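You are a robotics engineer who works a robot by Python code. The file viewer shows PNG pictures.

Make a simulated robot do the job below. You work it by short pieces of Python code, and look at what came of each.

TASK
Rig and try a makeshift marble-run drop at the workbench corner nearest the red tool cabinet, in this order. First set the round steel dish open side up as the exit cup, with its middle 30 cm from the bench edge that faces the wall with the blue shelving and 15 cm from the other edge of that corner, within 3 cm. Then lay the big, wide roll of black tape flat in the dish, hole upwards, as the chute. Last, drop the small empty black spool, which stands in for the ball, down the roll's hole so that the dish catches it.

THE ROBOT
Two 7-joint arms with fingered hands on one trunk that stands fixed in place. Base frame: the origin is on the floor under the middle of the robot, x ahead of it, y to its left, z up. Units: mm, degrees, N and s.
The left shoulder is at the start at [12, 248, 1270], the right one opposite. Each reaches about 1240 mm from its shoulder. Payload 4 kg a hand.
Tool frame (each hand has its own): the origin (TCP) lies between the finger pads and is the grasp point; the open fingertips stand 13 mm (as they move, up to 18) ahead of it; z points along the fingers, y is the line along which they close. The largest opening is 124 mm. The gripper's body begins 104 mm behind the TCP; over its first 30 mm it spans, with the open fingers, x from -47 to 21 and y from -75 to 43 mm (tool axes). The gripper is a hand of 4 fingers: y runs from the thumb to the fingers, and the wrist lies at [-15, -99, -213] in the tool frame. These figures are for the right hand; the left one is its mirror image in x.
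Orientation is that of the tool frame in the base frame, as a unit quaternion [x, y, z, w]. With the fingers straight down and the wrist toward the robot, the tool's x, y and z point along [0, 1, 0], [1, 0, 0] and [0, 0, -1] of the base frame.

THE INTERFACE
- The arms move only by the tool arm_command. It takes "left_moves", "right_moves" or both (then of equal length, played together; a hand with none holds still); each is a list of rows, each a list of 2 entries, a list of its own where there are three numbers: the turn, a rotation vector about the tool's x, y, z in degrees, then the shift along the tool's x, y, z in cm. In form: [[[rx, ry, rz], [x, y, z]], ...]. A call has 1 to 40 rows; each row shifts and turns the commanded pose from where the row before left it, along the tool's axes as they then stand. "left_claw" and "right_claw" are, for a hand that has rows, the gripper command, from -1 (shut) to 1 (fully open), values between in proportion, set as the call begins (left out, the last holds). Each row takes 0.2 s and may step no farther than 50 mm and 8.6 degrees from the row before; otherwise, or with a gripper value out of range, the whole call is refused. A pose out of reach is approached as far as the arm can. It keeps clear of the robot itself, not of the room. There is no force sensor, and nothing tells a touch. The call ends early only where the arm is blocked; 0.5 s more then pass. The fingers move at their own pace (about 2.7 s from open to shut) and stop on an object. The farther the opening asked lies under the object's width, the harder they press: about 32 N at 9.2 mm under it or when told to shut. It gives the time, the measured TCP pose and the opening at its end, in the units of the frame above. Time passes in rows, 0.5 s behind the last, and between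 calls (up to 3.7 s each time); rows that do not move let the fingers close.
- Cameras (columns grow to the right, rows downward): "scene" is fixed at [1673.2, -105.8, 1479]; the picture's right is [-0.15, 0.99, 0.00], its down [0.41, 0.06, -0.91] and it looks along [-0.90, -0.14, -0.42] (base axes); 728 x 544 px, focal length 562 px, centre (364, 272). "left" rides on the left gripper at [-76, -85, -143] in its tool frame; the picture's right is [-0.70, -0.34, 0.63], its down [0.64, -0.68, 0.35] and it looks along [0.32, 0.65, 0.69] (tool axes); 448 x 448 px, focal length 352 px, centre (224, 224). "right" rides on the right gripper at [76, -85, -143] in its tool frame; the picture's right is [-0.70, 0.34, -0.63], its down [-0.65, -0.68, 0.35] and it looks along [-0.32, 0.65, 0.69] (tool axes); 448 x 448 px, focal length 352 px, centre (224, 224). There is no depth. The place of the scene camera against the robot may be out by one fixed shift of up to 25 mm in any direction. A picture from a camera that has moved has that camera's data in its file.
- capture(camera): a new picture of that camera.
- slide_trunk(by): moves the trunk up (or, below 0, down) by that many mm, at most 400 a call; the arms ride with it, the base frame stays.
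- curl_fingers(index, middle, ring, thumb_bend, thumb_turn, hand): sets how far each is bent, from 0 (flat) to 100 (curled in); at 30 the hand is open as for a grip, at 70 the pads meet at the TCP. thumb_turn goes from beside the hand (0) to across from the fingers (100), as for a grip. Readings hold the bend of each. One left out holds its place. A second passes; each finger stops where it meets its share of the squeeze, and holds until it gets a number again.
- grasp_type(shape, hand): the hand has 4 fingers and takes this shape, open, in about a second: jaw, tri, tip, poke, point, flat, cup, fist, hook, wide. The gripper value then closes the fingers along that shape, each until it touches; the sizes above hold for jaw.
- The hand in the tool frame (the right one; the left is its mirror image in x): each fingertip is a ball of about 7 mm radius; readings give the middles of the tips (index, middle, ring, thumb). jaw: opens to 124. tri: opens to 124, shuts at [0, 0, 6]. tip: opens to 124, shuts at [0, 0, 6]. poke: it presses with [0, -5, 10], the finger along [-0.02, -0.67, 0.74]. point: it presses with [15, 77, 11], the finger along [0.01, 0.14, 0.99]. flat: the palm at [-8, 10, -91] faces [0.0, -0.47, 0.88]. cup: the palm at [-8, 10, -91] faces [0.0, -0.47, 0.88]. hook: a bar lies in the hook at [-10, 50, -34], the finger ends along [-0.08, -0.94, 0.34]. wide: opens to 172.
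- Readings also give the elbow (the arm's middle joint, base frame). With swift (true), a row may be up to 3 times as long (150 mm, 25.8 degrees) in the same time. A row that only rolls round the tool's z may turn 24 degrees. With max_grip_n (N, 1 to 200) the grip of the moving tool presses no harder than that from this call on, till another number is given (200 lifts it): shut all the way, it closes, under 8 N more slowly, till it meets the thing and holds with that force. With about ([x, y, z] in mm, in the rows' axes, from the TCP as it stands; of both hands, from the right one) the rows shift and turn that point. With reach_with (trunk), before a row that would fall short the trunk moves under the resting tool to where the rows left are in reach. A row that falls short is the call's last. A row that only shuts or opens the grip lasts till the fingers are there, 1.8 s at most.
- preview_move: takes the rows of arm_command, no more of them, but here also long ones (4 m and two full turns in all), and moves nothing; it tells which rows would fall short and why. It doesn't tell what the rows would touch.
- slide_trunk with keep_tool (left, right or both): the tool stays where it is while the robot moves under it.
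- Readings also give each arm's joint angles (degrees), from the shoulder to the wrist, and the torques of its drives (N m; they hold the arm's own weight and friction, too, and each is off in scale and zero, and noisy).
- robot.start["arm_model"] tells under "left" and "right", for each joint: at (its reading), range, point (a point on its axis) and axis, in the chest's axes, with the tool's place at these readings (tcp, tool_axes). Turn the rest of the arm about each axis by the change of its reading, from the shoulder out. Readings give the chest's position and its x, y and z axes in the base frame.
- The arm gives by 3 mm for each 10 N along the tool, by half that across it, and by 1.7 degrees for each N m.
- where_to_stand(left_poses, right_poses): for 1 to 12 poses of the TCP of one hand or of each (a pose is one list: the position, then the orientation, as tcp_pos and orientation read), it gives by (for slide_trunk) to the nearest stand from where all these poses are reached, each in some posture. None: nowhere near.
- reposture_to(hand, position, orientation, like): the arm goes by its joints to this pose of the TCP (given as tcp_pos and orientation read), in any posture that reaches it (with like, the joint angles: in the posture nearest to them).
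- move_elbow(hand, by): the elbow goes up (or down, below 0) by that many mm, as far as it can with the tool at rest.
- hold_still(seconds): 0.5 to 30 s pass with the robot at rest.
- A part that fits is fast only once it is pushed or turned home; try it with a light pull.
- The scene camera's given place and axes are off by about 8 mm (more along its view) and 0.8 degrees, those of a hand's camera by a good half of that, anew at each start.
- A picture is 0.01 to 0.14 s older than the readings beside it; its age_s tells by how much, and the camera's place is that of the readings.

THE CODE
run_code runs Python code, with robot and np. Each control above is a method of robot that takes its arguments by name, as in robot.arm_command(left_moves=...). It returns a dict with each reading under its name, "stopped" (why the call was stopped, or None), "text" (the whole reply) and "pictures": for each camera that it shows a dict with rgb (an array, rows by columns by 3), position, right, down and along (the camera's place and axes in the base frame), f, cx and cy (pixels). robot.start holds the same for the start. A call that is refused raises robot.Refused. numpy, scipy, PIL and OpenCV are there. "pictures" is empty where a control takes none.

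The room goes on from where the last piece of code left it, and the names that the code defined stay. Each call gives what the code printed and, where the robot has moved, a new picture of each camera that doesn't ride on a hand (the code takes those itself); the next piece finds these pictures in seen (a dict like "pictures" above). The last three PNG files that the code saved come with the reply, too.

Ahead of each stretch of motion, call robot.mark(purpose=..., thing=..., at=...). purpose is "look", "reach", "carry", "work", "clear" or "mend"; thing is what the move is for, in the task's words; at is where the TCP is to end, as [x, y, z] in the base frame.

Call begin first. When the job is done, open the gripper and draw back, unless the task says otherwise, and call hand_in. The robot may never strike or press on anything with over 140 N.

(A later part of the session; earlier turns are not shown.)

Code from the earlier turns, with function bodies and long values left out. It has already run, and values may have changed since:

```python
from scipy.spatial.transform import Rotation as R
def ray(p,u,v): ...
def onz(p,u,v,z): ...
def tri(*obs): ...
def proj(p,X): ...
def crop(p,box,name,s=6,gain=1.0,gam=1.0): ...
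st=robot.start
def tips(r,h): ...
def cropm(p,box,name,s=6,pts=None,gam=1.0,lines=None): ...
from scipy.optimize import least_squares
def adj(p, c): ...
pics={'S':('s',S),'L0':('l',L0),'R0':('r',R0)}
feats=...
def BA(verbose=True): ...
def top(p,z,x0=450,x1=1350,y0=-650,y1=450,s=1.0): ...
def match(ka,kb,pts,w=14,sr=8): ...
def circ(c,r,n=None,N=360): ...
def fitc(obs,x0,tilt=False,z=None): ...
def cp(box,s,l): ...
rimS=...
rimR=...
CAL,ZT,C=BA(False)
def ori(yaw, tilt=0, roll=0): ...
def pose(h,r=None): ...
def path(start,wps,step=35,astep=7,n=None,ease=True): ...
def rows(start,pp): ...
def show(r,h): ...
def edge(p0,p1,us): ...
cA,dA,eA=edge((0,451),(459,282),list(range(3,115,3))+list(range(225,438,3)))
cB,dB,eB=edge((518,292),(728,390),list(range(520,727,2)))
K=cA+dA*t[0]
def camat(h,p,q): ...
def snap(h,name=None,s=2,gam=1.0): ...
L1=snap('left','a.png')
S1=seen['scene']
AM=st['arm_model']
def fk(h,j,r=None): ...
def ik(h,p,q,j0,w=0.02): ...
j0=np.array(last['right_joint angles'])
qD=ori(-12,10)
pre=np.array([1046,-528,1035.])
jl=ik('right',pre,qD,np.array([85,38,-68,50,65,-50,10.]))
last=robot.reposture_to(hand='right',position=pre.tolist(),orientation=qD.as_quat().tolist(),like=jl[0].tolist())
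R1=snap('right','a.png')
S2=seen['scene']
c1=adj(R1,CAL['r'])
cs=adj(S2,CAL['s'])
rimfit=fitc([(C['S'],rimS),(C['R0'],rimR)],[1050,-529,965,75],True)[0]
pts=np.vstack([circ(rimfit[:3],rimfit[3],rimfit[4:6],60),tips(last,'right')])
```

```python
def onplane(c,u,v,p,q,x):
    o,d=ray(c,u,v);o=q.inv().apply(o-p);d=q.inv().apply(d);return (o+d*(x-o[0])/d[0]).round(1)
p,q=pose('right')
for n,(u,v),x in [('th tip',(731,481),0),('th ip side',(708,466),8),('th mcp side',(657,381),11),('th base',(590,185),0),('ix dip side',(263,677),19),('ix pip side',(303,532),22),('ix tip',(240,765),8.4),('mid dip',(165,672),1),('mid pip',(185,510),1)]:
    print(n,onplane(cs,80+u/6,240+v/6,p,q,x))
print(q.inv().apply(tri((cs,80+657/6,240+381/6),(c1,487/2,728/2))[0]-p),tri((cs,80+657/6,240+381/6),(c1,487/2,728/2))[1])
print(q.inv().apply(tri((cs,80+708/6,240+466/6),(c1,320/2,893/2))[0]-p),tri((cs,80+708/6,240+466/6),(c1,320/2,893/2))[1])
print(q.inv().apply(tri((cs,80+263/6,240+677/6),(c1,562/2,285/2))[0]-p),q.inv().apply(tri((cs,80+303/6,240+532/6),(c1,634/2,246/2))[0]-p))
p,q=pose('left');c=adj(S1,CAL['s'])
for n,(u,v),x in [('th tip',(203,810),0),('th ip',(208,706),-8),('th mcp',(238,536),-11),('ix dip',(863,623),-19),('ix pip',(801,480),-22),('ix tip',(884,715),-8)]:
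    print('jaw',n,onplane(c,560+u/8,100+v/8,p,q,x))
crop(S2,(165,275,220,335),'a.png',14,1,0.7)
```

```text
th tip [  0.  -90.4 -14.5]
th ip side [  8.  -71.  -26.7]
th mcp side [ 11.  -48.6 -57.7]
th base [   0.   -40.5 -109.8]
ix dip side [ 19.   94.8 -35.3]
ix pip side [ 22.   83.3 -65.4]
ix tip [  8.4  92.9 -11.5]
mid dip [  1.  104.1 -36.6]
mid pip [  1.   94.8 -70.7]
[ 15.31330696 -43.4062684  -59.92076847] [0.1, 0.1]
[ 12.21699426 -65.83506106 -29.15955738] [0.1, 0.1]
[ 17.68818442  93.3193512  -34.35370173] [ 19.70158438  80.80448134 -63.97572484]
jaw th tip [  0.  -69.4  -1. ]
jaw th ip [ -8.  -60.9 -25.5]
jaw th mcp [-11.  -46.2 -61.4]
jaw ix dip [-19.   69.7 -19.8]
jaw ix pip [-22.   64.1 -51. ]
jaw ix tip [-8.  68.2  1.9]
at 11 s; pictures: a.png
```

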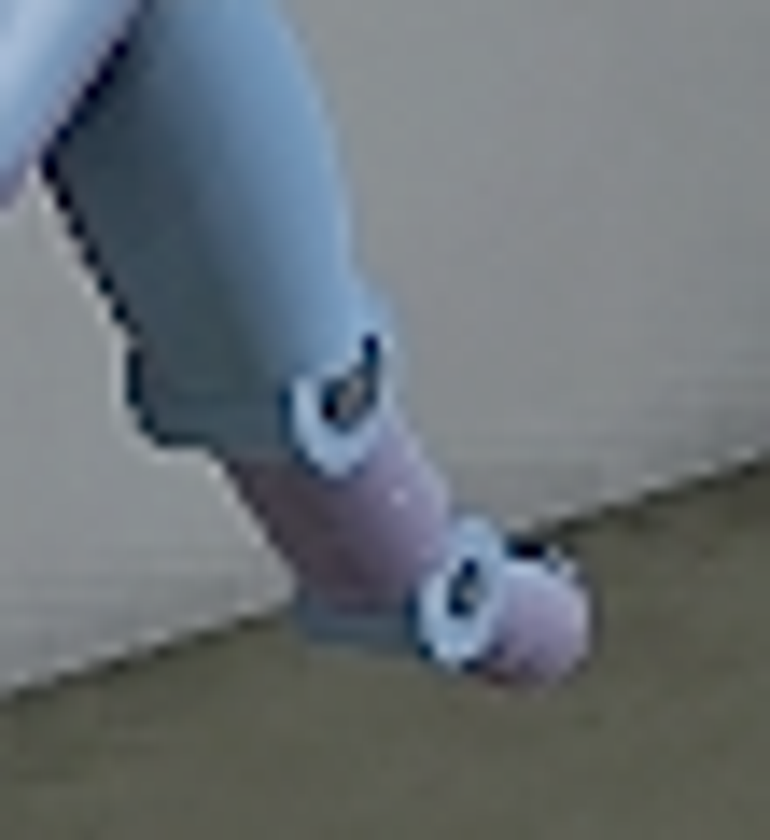

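```python
rimR1=cp((0,140),3,[(330,247),(200,275),(90,352),(15,470),(450,272),(560,352),(630,460),(667,630),(0,790),(75,922)])
flR1=cp((0,140),3,[(320,268),(215,290),(560,385),(620,485),(652,630)])
rimfit,e=fitc([(C['S'],rimS),(C['R0'],rimR),(c1,rimR1)],[1050,-529,965,75],True);print(rimfit,e)
Dc=rimfit[:3];Dq=R.from_rotvec(np.radians([rimfit[4],rimfit[5],0]))
def dishgrip(Dc,Dq,yaw,up=0,tilt=28,depth=19):
    q=Dq*ori(yaw,tilt);f=(Dq*R.from_euler('z',yaw,degrees=True)).apply([1,0,0]);n=Dq.apply([0,0,1])
    h=-depth+up;Pp=Dc+n*h-f*(72.3+h*0.28)
    return Pp-q.apply([0,0,5.5]),q
g=dishgrip(Dc,Dq,-12);g0=dishgrip(Dc,Dq,-12,up=42);print(g[0],g0[0])
s=pose('right');pp=path(s,[(g0[0]+[0,0,15],g0[1]),g0],n=11)
print(robot.preview_move(right_moves=rows(s,pp+[g]))['text'])
robot.mark(purpose='reach',thing='round steel dish',at=g[0].round().tolist())
last=robot.arm_command(right_moves=rows(s,pp),right_claw=-0.78)
show(last,'right');print(tips(last,'right').round(1))
R2=snap('right');c2=adj(R2,CAL['r'])
cropm(c2,(0,0,448,448),'a.png',2,np.vstack([circ(Dc,75,rimfit[4:6],60),tips(last,'right')]))
```

```text
[1050.4 -528.6  966.3   75.4    1.6   -3.5] 0.65
[ 983.33592313 -513.69017924  948.43835256] [ 969.28857139 -512.40826276  989.7097252 ]
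every row is in reach
right fingertips at the last pose, as now bent (base frame): [[1057.0, -523.0, 1005.0], [1053.0, -539.0, 1006.0], [1049.0, -556.0, 1009.0], [901.0, -494.0, 913.0]]
None {'t': 13.5, 'right_tcp_pos': [970.7, -511.2, 988.1], 'right_orientation': [0.754, 0.6, 0.182, 0.196], 'right_grip_width': 34.5, 'right_shape': 'wide', 'right_bend': [63.0, 63.0, 63.0, 54.0, 100.0], 'right_fingertips': [[8.9, 17.2, 4.5], [-9.6, 17.6, 4.8], [-24.7, 17.9, 0.1], [0.6, -31.0, 6.5]], 'right_joint angles': [62.8, 53.6, -63.6, 81.0, 19.4, -41.0, 63.2], 'right_joint torques': [41.26, 12.67, 18.97, 2.92, -0.44, 0.2, 0.13], 'right_elbow': [317.0, -644.1, 1131.7], "right joints allow a turn about the tool's z of": [170.0, -30.0], 'chest position': [-23.1, -3.1, 1269.0]}
[[ 989.2 -506.4  993.4]
 [ 985.8 -524.5  992.7]
 [ 980.4 -539.   996.2]
 [ 948.3 -504.8  966.6]]
at 14 s; pictures: scene, a.png
```

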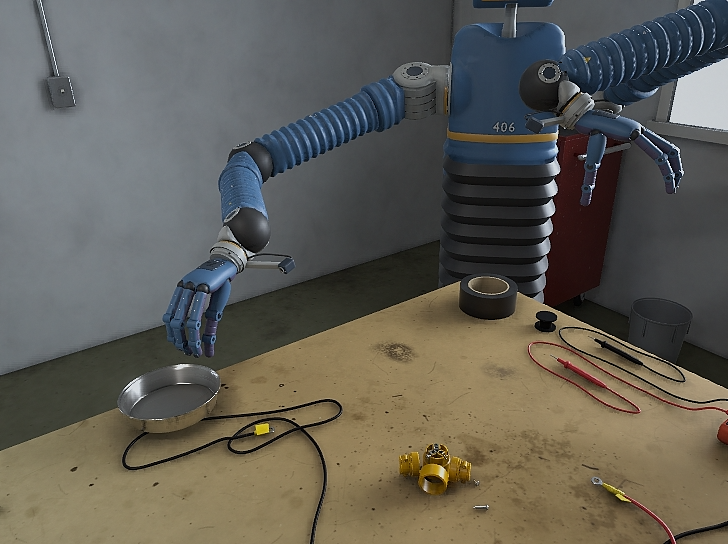

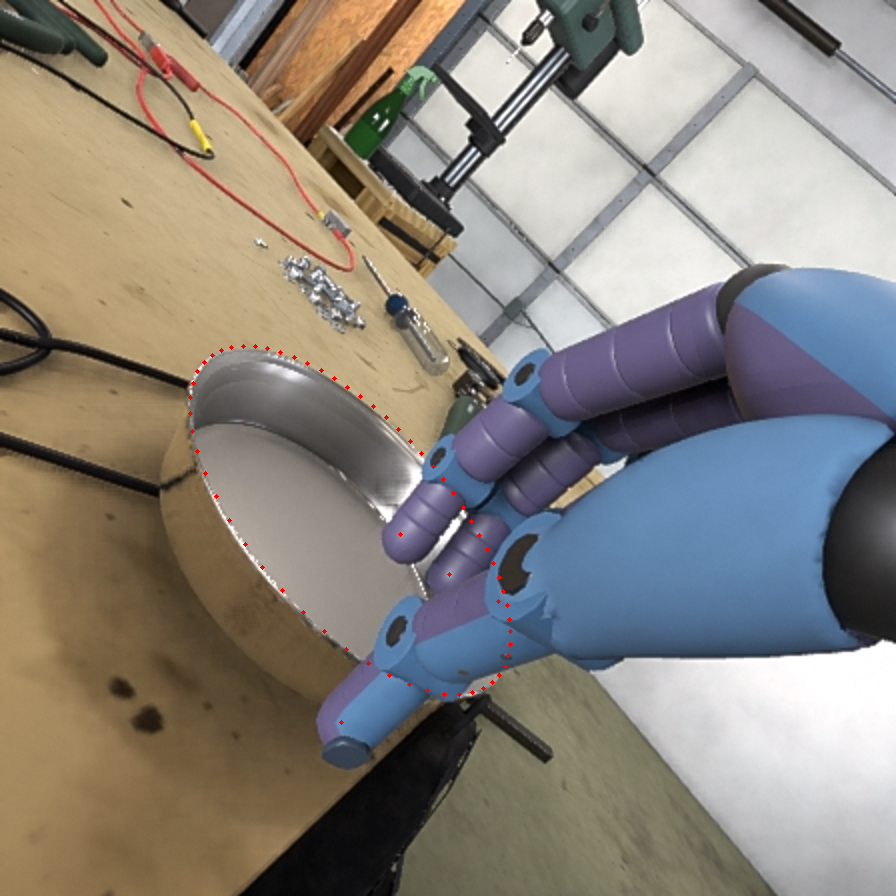

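```python
r=robot.capture(camera='right');print({k:v for k,v in r.items() if k.startswith('right')})
if 'right_tcp_pos' in r: last=r
R2=r['pictures']['right'];c2=adj(R2,CAL['r']);p,q=pose('right')
cropm(c2,(130,140,400,410),'a.png',4,tips(last,'right'))
cs=adj(seen['scene'],CAL['s']);cropm(cs,(140,260,260,400),'b.png',8,tips(last,'right'),0.7)
for n,(u,v),x in [('dip',(438,456),18),('pip',(525,372),20)]: print(n,onplane(c2,u/2,v/2,p,q,x))
```

```text
{}
dip [ 18.   29.3 -15.2]
pip [ 20.   42.6 -43. ]
at 14 s; pictures: a.png, b.png
```

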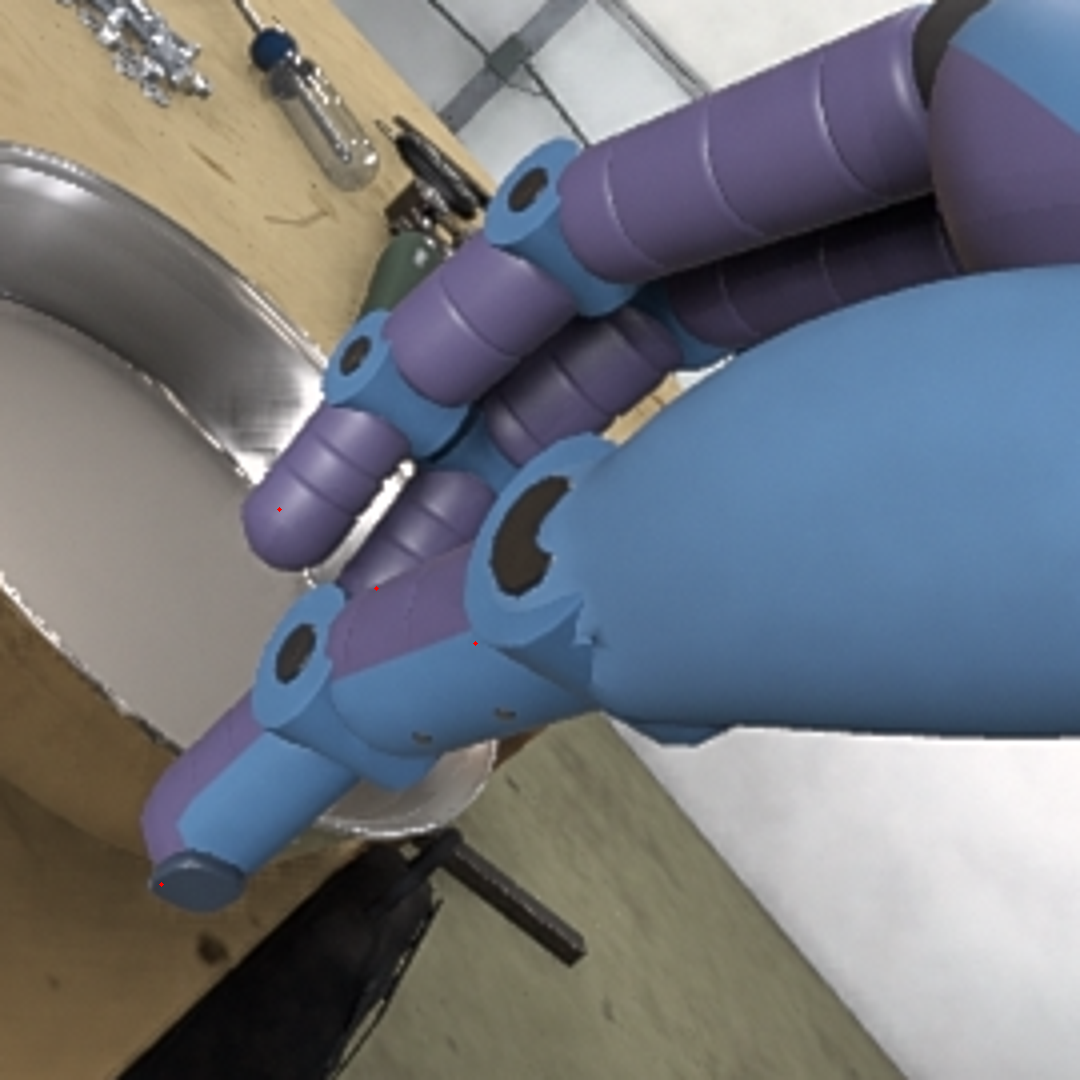

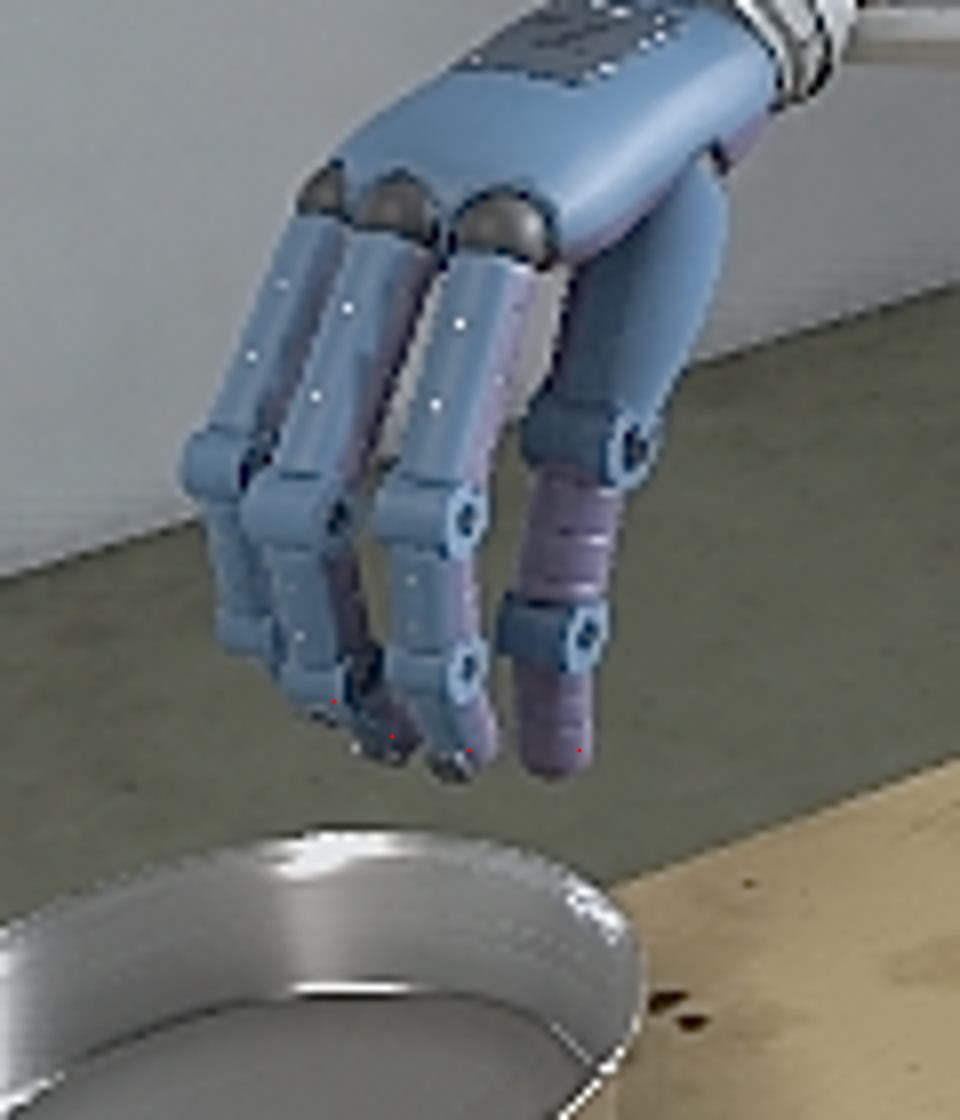

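```python
g=dishgrip(Dc,Dq,-12,tilt=35,depth=18);g1=dishgrip(Dc,Dq,-12,up=24,tilt=34,depth=18)
s=pose('right');last=robot.arm_command(right_moves=rows(s,path(s,[g1,g],n=5)))
show(last,'right');print(g[0],tips(last,'right').round(1))
R3=snap('right');cropm(adj(R3,CAL['r']),(0,100,348,448),'a.png',3,np.vstack([circ(Dc,75,rimfit[4:6],60),tips(last,'right')]))
ok=last['stopped'] is None and np.linalg.norm(pose('right')[0]-g[0])<4
if ok:
    last=robot.arm_command(right_moves=[[[0,0,0],[0,0,0]]],right_claw=-1)
    show(last,'right')
    R4=snap('right');cropm(adj(R4,CAL['r']),(0,100,348,448),'b.png',3,np.vstack([circ(Dc,75,rimfit[4:6],60),tips(last,'right')]))
```

```text
None {'t': 15.9, 'right_tcp_pos': [983.7, -514.5, 950.0], 'right_orientation': [0.736, 0.593, 0.222, 0.24], 'right_grip_width': 19.4, 'right_shape': 'wide', 'right_bend': [64.0, 64.0, 64.0, 64.0, 100.0], 'right_fingertips': [[7.8, 16.2, 4.9], [-9.2, 17.5, 3.3], [-25.4, 16.3, -0.2], [0.4, -16.7, 7.1]], 'right_joint angles': [55.7, 51.1, -58.4, 78.4, 3.1, -34.8, 72.6], 'right_joint torques': [41.09, 15.24, 17.17, 3.95, -0.32, 0.08, 0.22], 'right_elbow': [309.6, -632.2, 1089.1], "right joints allow a turn about the tool's z of": [190.0, -330.0], 'chest position': [-23.1, -3.0, 1269.0]}
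[ 982.46375846 -513.53038996  949.04005514] [[1000.7 -510.2  956.5]
 [ 997.3 -527.   957.8]
 [ 991.  -542.3  959.1]
 [ 975.3 -511.7  934.1]]
None {'t': 17.0, 'right_tcp_pos': [983.9, -514.3, 950.2], 'right_orientation': [0.736, 0.593, 0.222, 0.24], 'right_grip_width': 3.6, 'right_shape': 'wide', 'right_bend': [69.0, 70.0, 66.0, 67.0, 100.0], 'right_fingertips': [[8.1, 8.8, 4.8], [-9.5, 6.4, 5.3], [-24.9, 14.6, 0.0], [0.4, -11.1, 7.5]], 'right_joint angles': [55.7, 51.1, -58.4, 78.4, 3.1, -34.8, 72.6], 'right_joint torques': [37.75, 15.55, 17.89, 3.96, -0.49, -0.08, 0.26], 'right_elbow': [309.6, -632.2, 1089.1], "right joints allow a turn about the tool's z of": [190.0, -330.0], 'chest position': [-23.1, -2.9, 1269.0]}
at 17 s; pictures: scene, a.png, b.png
```

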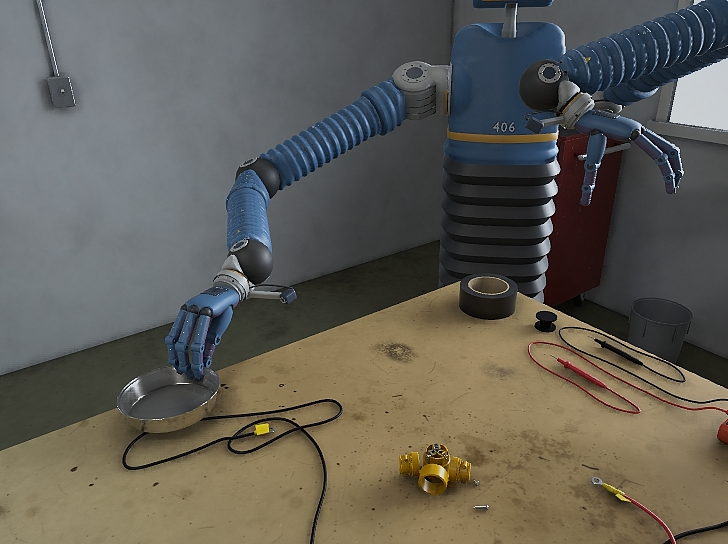

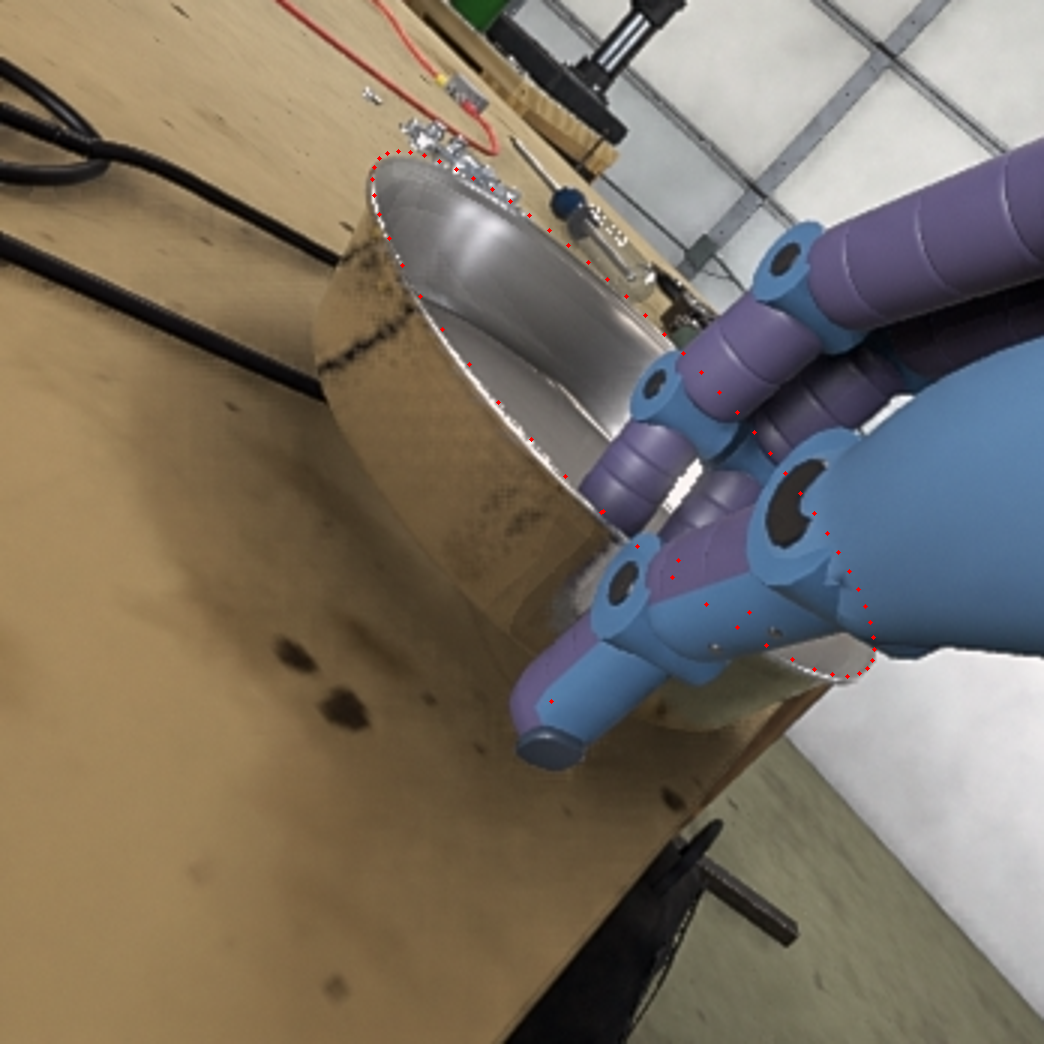

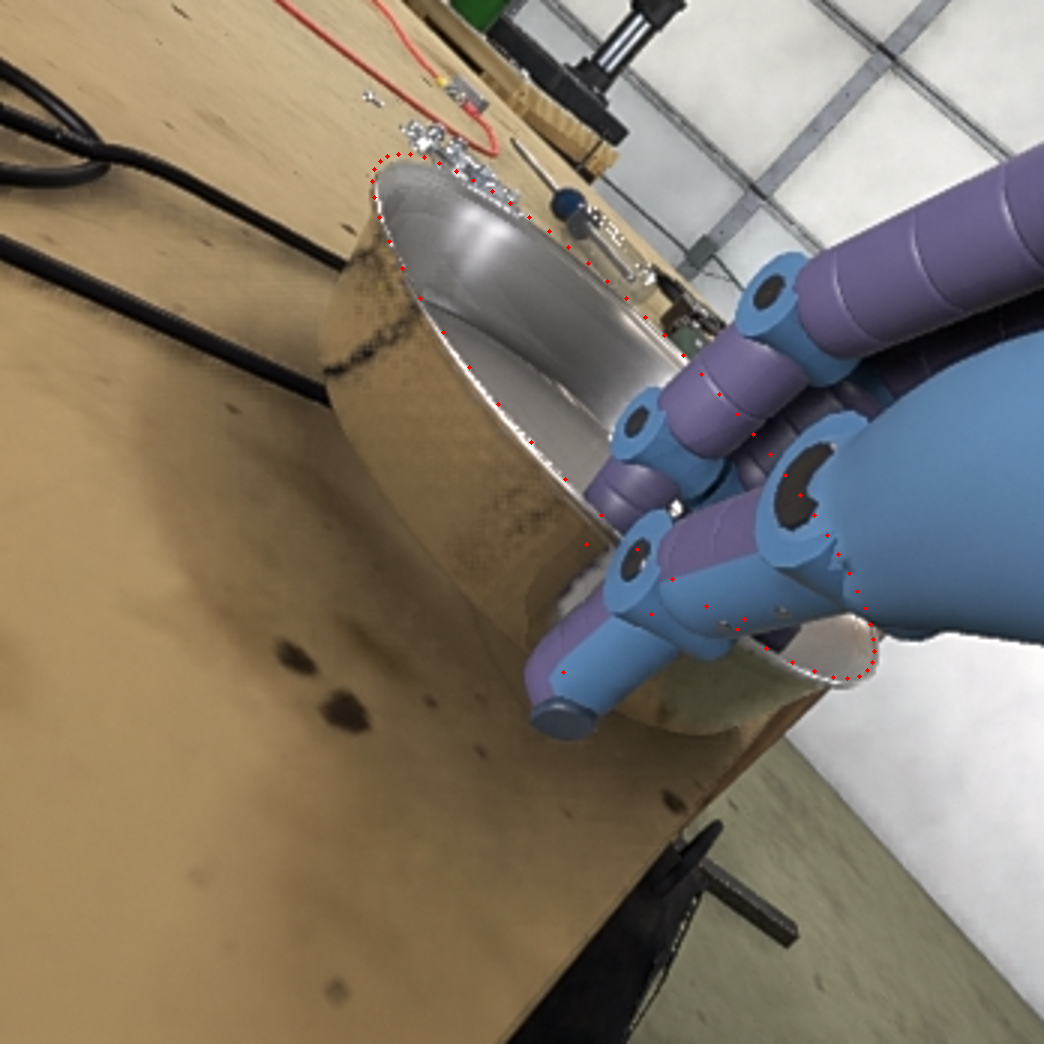

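```python
gp=pose('right');Dc_t=gp[1].inv().apply(Dc-gp[0]);Dq_t=gp[1].inv()*Dq
robot.mark(purpose='carry',thing='round steel dish',at=[732,-170,950])
s=pose('right');last=robot.arm_command(right_moves=rows(s,path(s,[(s[0]+[-5,5,60],s[1])],n=4)))
show(last,'right')
p,q=pose('right');pts=p+q.apply(Dc_t+Dq_t.apply(circ([0,0,0],75,None,60)))
R5=snap('right');c5=adj(R5,CAL['r']);cropm(c5,(0,100,348,448),'a.png',3,pts)
S5=robot.capture(camera='scene')['pictures']['scene'];cs=adj(S5,CAL['s']);cropm(cs,(90,290,270,470),'b.png',6,pts)
```

```text
None {'t': 18.3, 'right_tcp_pos': [978.0, -507.4, 1009.6], 'right_orientation': [0.737, 0.593, 0.219, 0.239], 'right_grip_width': 2.5, 'right_shape': 'wide', 'right_bend': [70.0, 70.0, 67.0, 68.0, 100.0], 'right_fingertips': [[7.8, 4.2, 5.5], [-9.6, 7.1, 3.9], [-24.4, 13.1, 0.2], [-1.2, -8.2, 7.2]], 'right_joint angles': [59.8, 53.1, -59.5, 82.3, 9.5, -38.7, 68.3], 'right_joint torques': [43.42, 14.2, 21.13, 3.85, -0.98, 0.28, 0.32], 'right_elbow': [311.7, -644.8, 1114.6], "right joints allow a turn about the tool's z of": [190.0, -40.0], 'chest position': [-22.7, -3.2, 1269.3]}
at 18 s; pictures: scene, a.png, b.png
```

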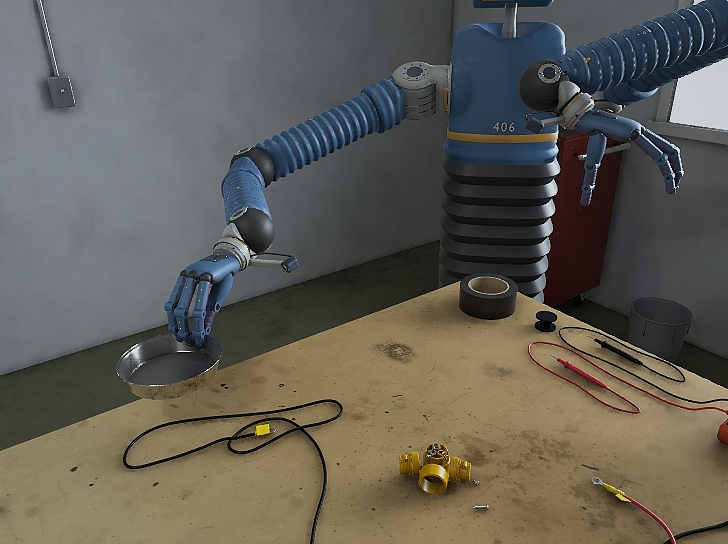

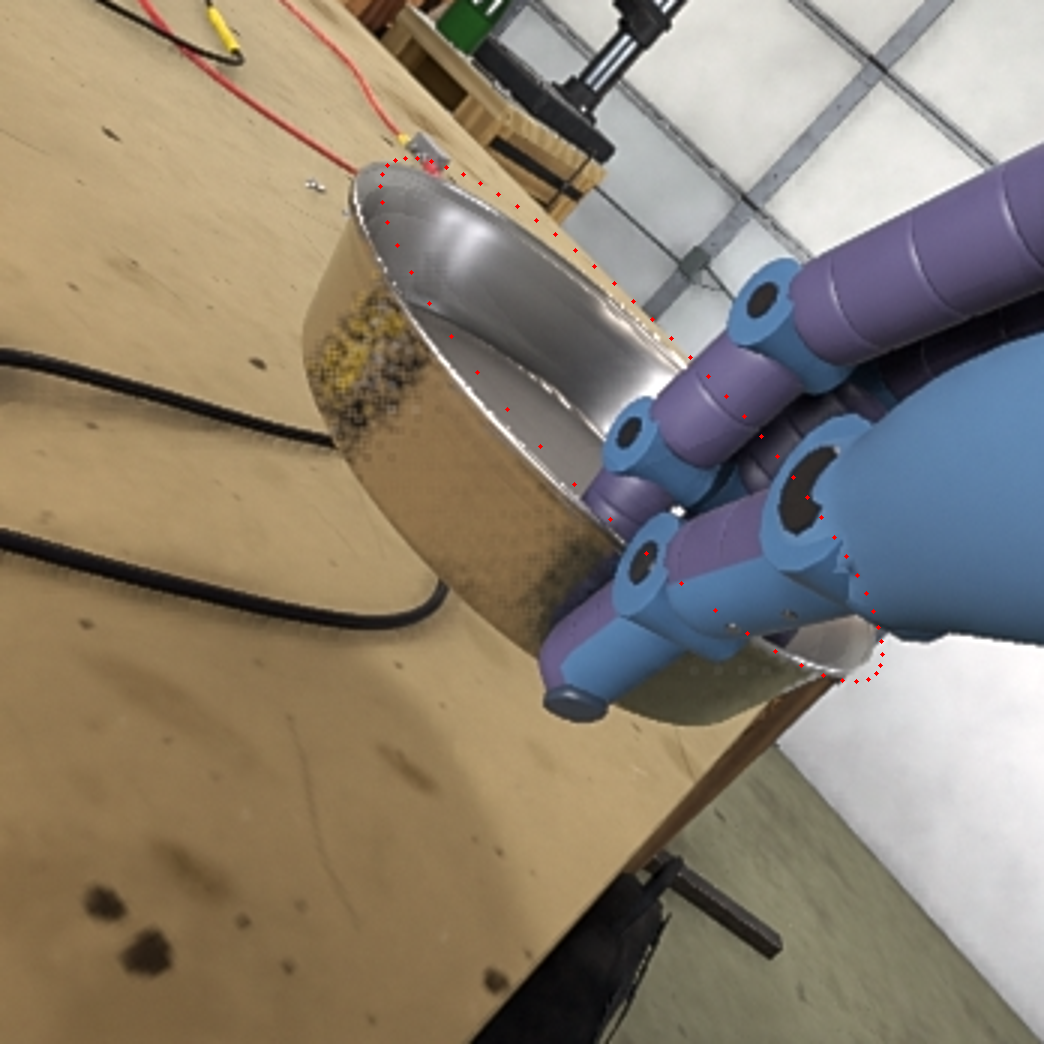

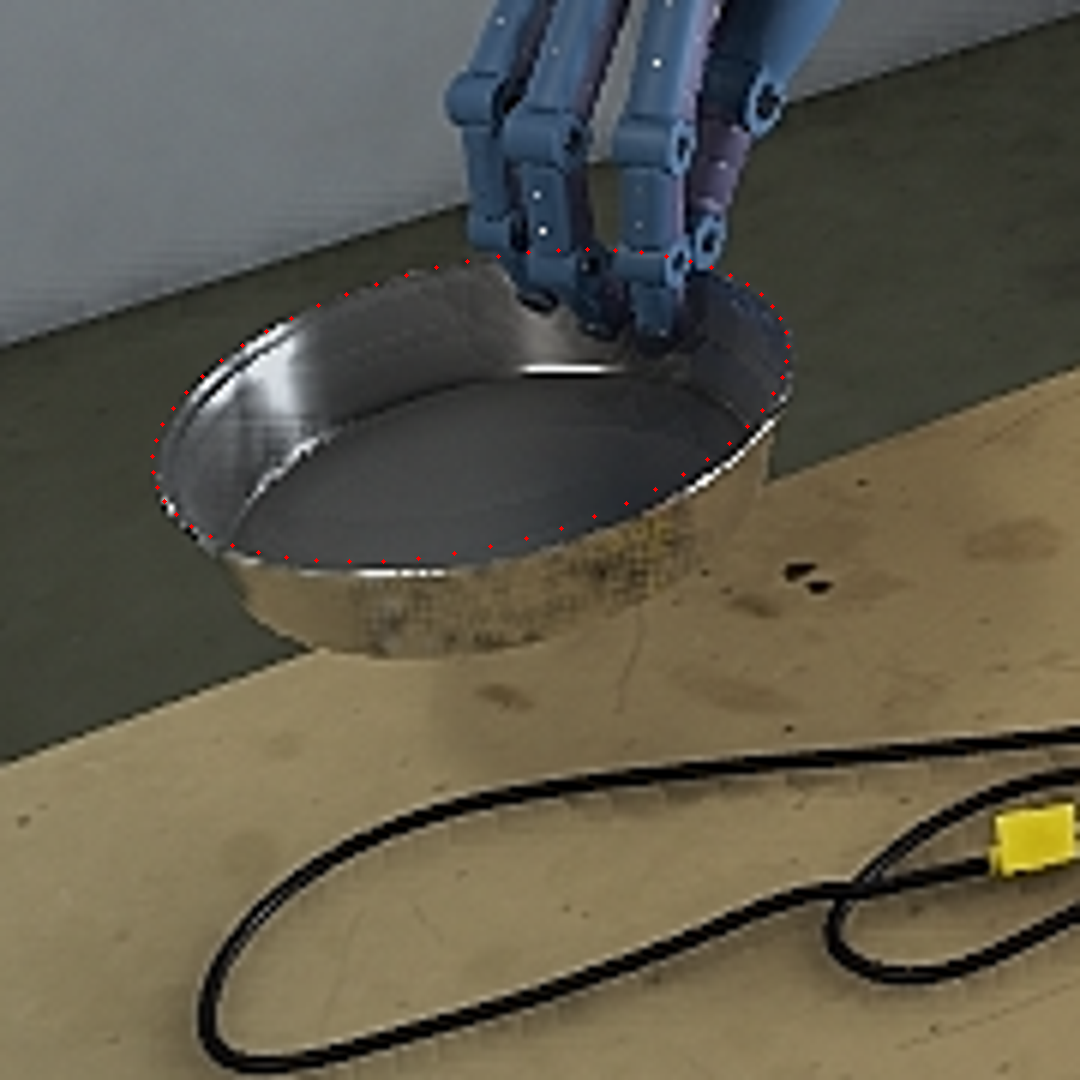

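```python
oS=cp((90,290),6,[(158,470),(200,385),(290,322),(400,278),(470,264),(760,300),(792,370),(770,425),(700,484),(600,530),(480,566),(380,574),(280,567),(215,548),(170,508)])
oR=cp((0,100),3,[(380,163),(353,195),(383,268),(430,345),(500,430),(570,500),(450,180),(530,232),(620,305),(670,350),(760,642),(830,673),(865,665),(880,635)])
f,e=fitc([(cs,oS),(c5,oR)],[1045,-521,1025,75],True);print(f,e)
p,q=pose('right');Dc_t=q.inv().apply(f[:3]-p);Dq_now=R.from_rotvec(np.radians([f[4],f[5],0]))
qlevel=Dq_now.inv()*q
# edge B from left hand pictures as a cross check
print([((onz(C['L0'],u/2,v/2,ZT)[:2]-K)@[-dB[1],dB[0]]).round(1) for u,v in [(400,702),(600,776),(880,892)]])
TG=K+300*dA+150*dB;print(TG)
qP=R.from_euler('z',22,degrees=True)*qlevel
def hold(c,q): return np.array(c)-q.apply(Dc_t),q
above=hold([TG[0],TG[1],963.5+22],qP);mid=hold([900,-300,1030],R.from_euler('z',13,degrees=True)*qlevel)
print(above[0],mid[0])
s=pose('right');pp=path(s,[mid,hold([TG[0]+8,TG[1]-12,1012],qP),above],step=32)
j=np.array(last['right_joint angles'])
for a in pp[::3]+[pp[-1]]:
    j,e,el=ik('right',a[0],a[1],j);print(a[0].round(),j,e,el,fk('right',j)[2][5].round(),(a[0]+a[1].apply([76,-85,-143])).round())
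print(len(pp),robot.preview_move(right_moves=rows(s,pp))['text'])
print(fk('left',last['left_joint angles'])[2].round(),L1['position'])
```

```text
[ 1.0455e+03 -5.1940e+02  1.0234e+03  7.5100e+01 -1.0000e-01 -2.3000e+00] 0.66
[np.float64(3.6), np.float64(-1.5), np.float64(-0.9)]
[ 797.56065162 -161.51247938]
[ 730.00965153 -175.83903764  974.4409713 ] [ 831.03949734 -303.58286999 1018.9409713 ]
[ 969. -495. 1011.] [ 59.4  53.1 -59.6  83.2   9.5 -38.8  68.5] 0.0 [ 311. -645. 1112.] [ 761. -475. 1120.] [ 831. -393. 1075.]
[ 916. -419. 1017.] [ 57.6  55.3 -60.2  95.    9.8 -43.9  69.3] 0.0 [ 293. -657. 1112.] [ 708. -415. 1127.] [ 771. -329. 1083.]
[ 862. -344. 1019.] [ 56.3  56.2 -60.9 105.    9.5 -48.4  70. ] 0.0 [ 283. -662. 1108.] [ 656. -358. 1133.] [ 711. -267. 1087.]
[ 804. -269. 1018.] [ 54.9  55.8 -61.9 114.    8.4 -52.7  70.6] 0.0 [ 281. -660. 1099.] [ 601. -301. 1133.] [ 647. -206. 1087.]
[ 744. -197. 1005.] [ 52.7  54.2 -63.4 121.4   5.3 -55.7  71.3] 0.0 [ 284. -650. 1081.] [ 546. -249. 1121.] [ 582. -149. 1074.]
[ 730. -176.  974.] [ 50.   52.7 -64.4 121.9   1.1 -55.8  72.8] 0.0 [ 282. -641. 1061.] [ 532. -231. 1090.] [ 567. -131. 1044.]
15 every row is in reach
right fingertips at the last pose, as now bent (base frame): [[735.0, -168.0, 970.0], [739.0, -184.0, 972.0], [745.0, -200.0, 978.0], [728.0, -178.0, 961.0]]
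[[  12.  163. 1271.]
 [  12.  248. 1271.]
 [ 134.  321. 1337.]
 [ 437.  461. 1485.]
 [ 515.  328. 1453.]
 [ 609.   30. 1358.]
 [ 628.   71. 1328.]] [ 713.2   21.4 1293.2]
at 18 s; pictures: scene
```

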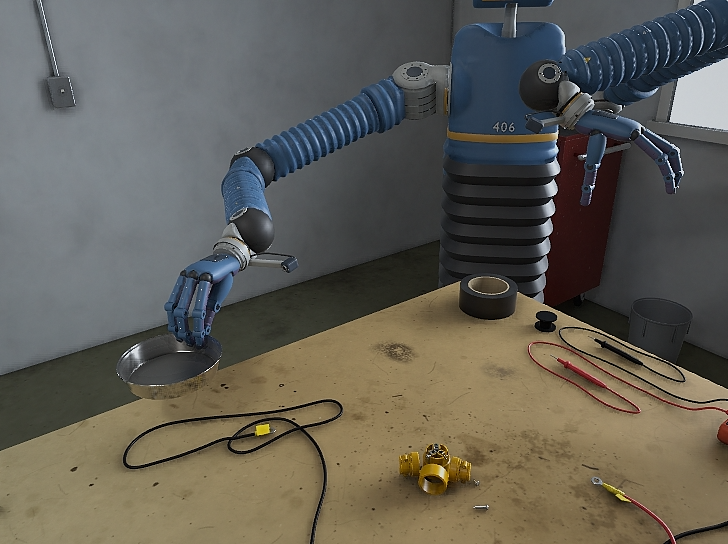

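```python
robot.mark(purpose='carry',thing='round steel dish',at=[730,-176,952])
last=robot.arm_command(right_moves=rows(s,pp));show(last,'right')
p,q=pose('right');pts=circ(p+q.apply(Dc_t),75,None,60);print(p+q.apply(Dc_t))
R6=snap('right');c6=adj(R6,CAL['r']);cropm(c6,(0,100,348,448),'a.png',3,pts)
S6=robot.capture(camera='scene')['pictures']['scene'];cs=adj(S6,CAL['s']);cropm(cs,(350,260,500,400),'b.png',7,pts)
```

```text
None {'t': 21.8, 'right_tcp_pos': [731.2, -176.9, 971.1], 'right_orientation': [0.613, 0.728, 0.245, 0.184], 'right_grip_width': 0.2, 'right_shape': 'wide', 'right_bend': [70.0, 70.0, 67.0, 69.0, 100.0], 'right_fingertips': [[9.6, 6.0, 5.3], [-8.2, 6.0, 3.5], [-24.4, 13.1, 0.2], [1.9, -8.7, 7.1]], 'right_joint angles': [50.5, 53.0, -65.1, 122.4, 0.7, -56.1, 73.3], 'right_joint torques': [33.6, 12.25, 18.69, 5.72, -1.44, 0.32, 0.27], 'right_elbow': [282.6, -638.5, 1065.5], "right joints allow a turn about the tool's z of": [110.0, -80.0], 'chest position': [-22.1, -1.3, 1268.2]}
[ 798.70489925 -162.49550748  982.33784554]
at 22 s; pictures: scene, a.png, b.png
```

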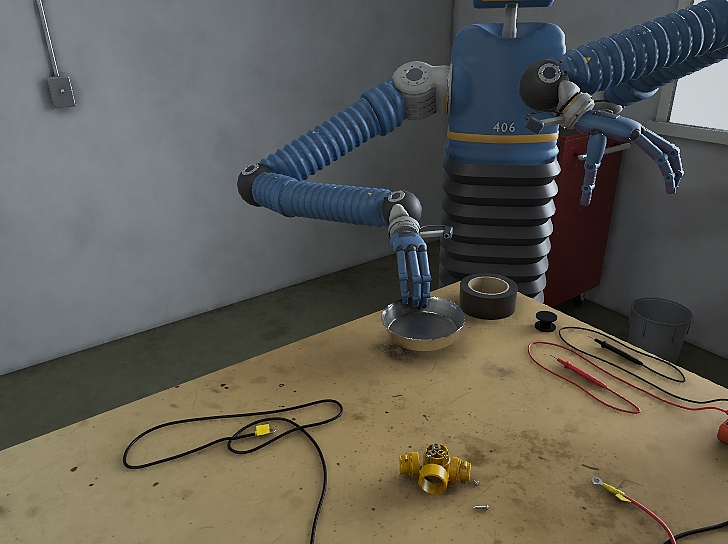

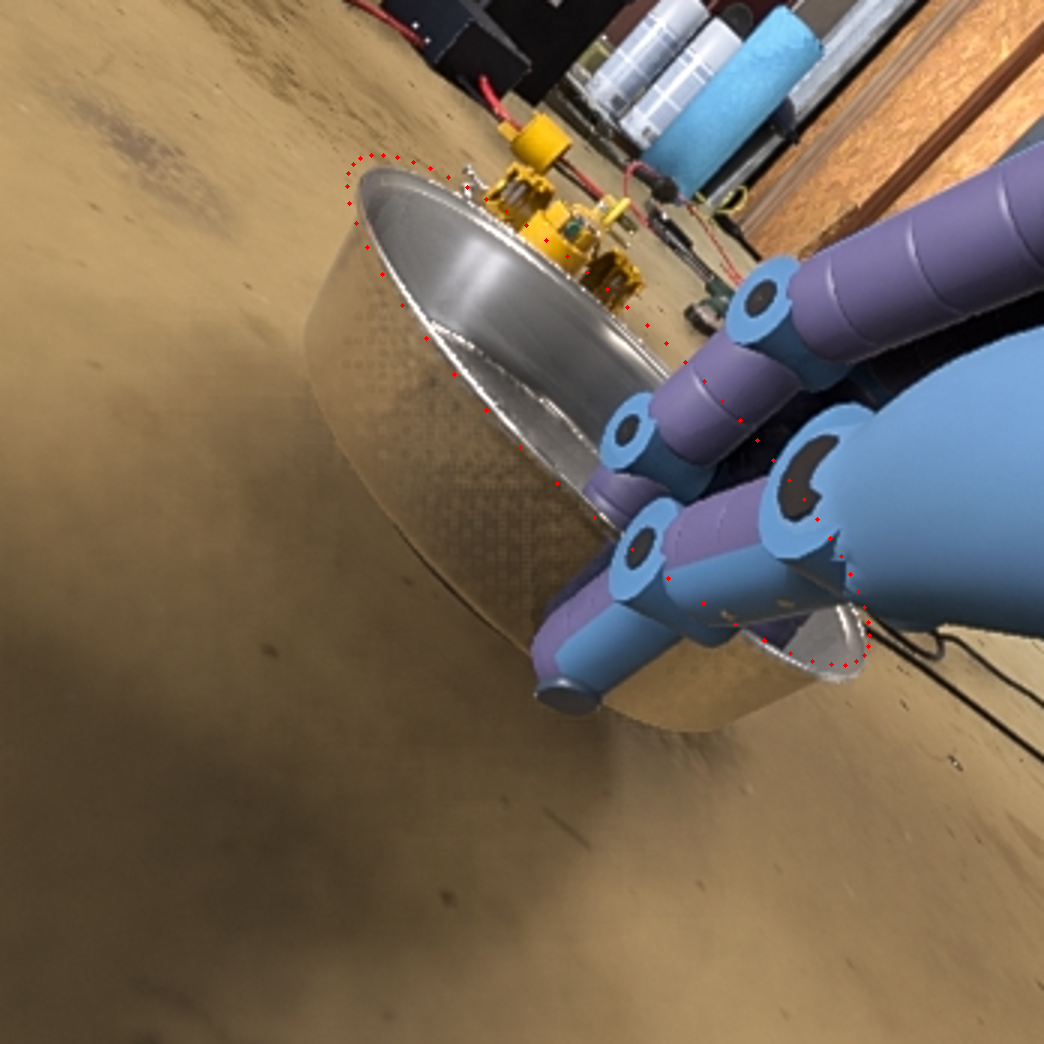

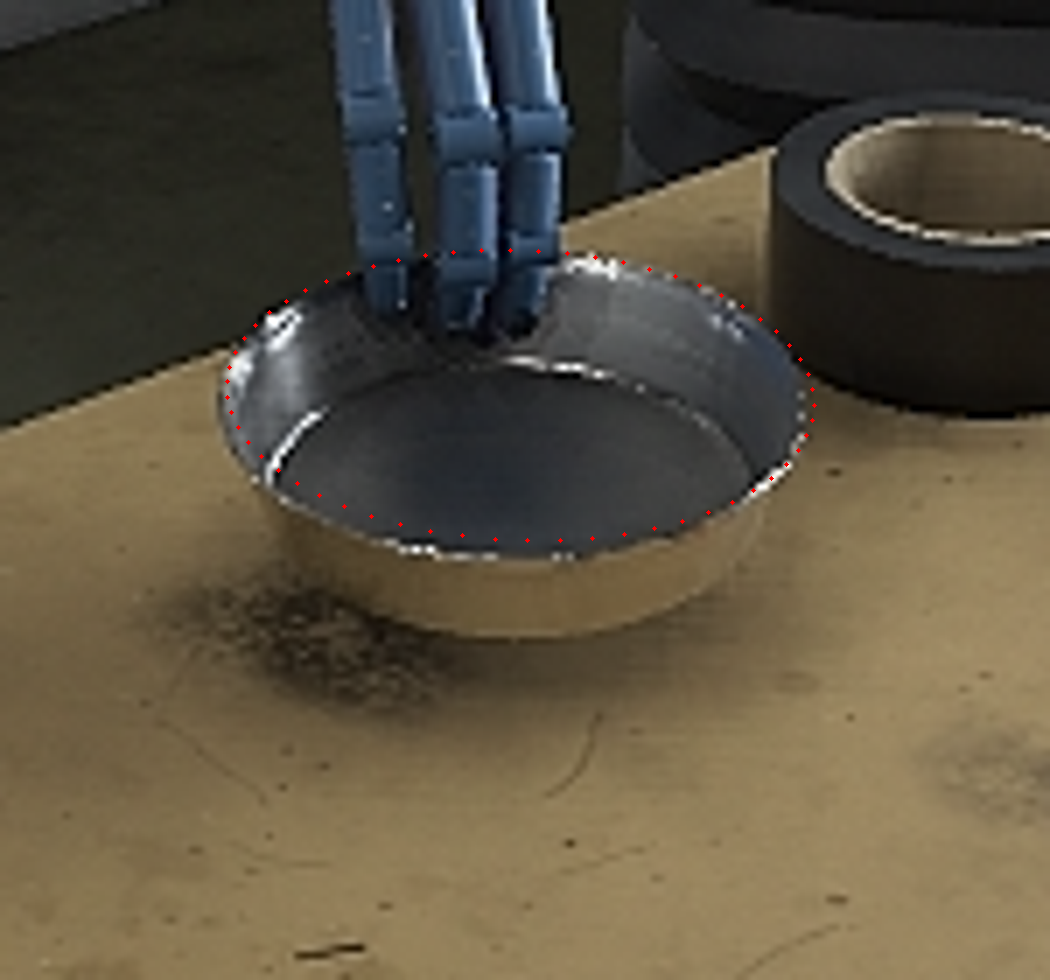

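```python
oS=cp((350,260),7,[(218,400),(240,345),(300,295),(600,256),(700,285),(780,345),(810,410),(780,478),(700,525),(560,558),(420,549),(320,515),(250,470)])
oR=cp((0,100),3,[(385,168),(358,195),(385,268),(432,330),(505,420),(580,500),(450,187),(530,245),(620,322),(665,370),(760,642),(835,680),(860,668),(868,640)])
f,e=fitc([(cs,oS),(c6,oR)],[798,-162,980,75],True);print(f,e)
p,q=pose('right');Dc_t=q.inv().apply(f[:3]-p);Dq_now=R.from_rotvec(np.radians([f[4],f[5],0]))
qP=Dq_now.inv()*q
down=hold([TG[0],TG[1],963.0],qP);print(down[0],p)
s=pose('right');last=robot.arm_command(right_moves=rows(s,path(s,[down],n=4)));show(last,'right')
p,q=pose('right');pts=circ(p+q.apply(Dc_t),75,None,60);print(p+q.apply(Dc_t))
R7=snap('right');c7=adj(R7,CAL['r']);cropm(c7,(0,100,348,448),'a.png',3,pts)
S7=robot.capture(camera='scene')['pictures']['scene'];cs=adj(S7,CAL['s']);cropm(cs,(350,260,500,400),'b.png',7,pts)
```

```text
[ 799.1 -164.6  980.    75.1    1.     2.1] 0.59
[ 730.02843138 -173.9876126   951.83396755] [ 731.2 -176.9  971.1]
None {'t': 22.9, 'right_tcp_pos': [729.9, -173.8, 952.9], 'right_orientation': [0.606, 0.727, 0.25, 0.203], 'right_grip_width': 0.2, 'right_shape': 'wide', 'right_bend': [70.0, 70.0, 67.0, 69.0, 100.0], 'right_fingertips': [[9.6, 6.0, 5.3], [-8.2, 6.0, 3.5], [-24.4, 13.1, 0.2], [1.9, -8.7, 7.1]], 'right_joint angles': [48.0, 52.3, -65.1, 121.9, -4.8, -55.4, 74.4], 'right_joint torques': [33.94, 12.5, 18.95, 7.09, -1.38, 0.17, 0.26], 'right_elbow': [272.6, -638.8, 1052.7], "right joints allow a turn about the tool's z of": [120.0, -80.0], 'chest position': [-22.3, -1.3, 1268.2]}
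[ 797.402922   -161.21643185  964.12137843]
at 23 s; pictures: scene, a.png, b.png
```

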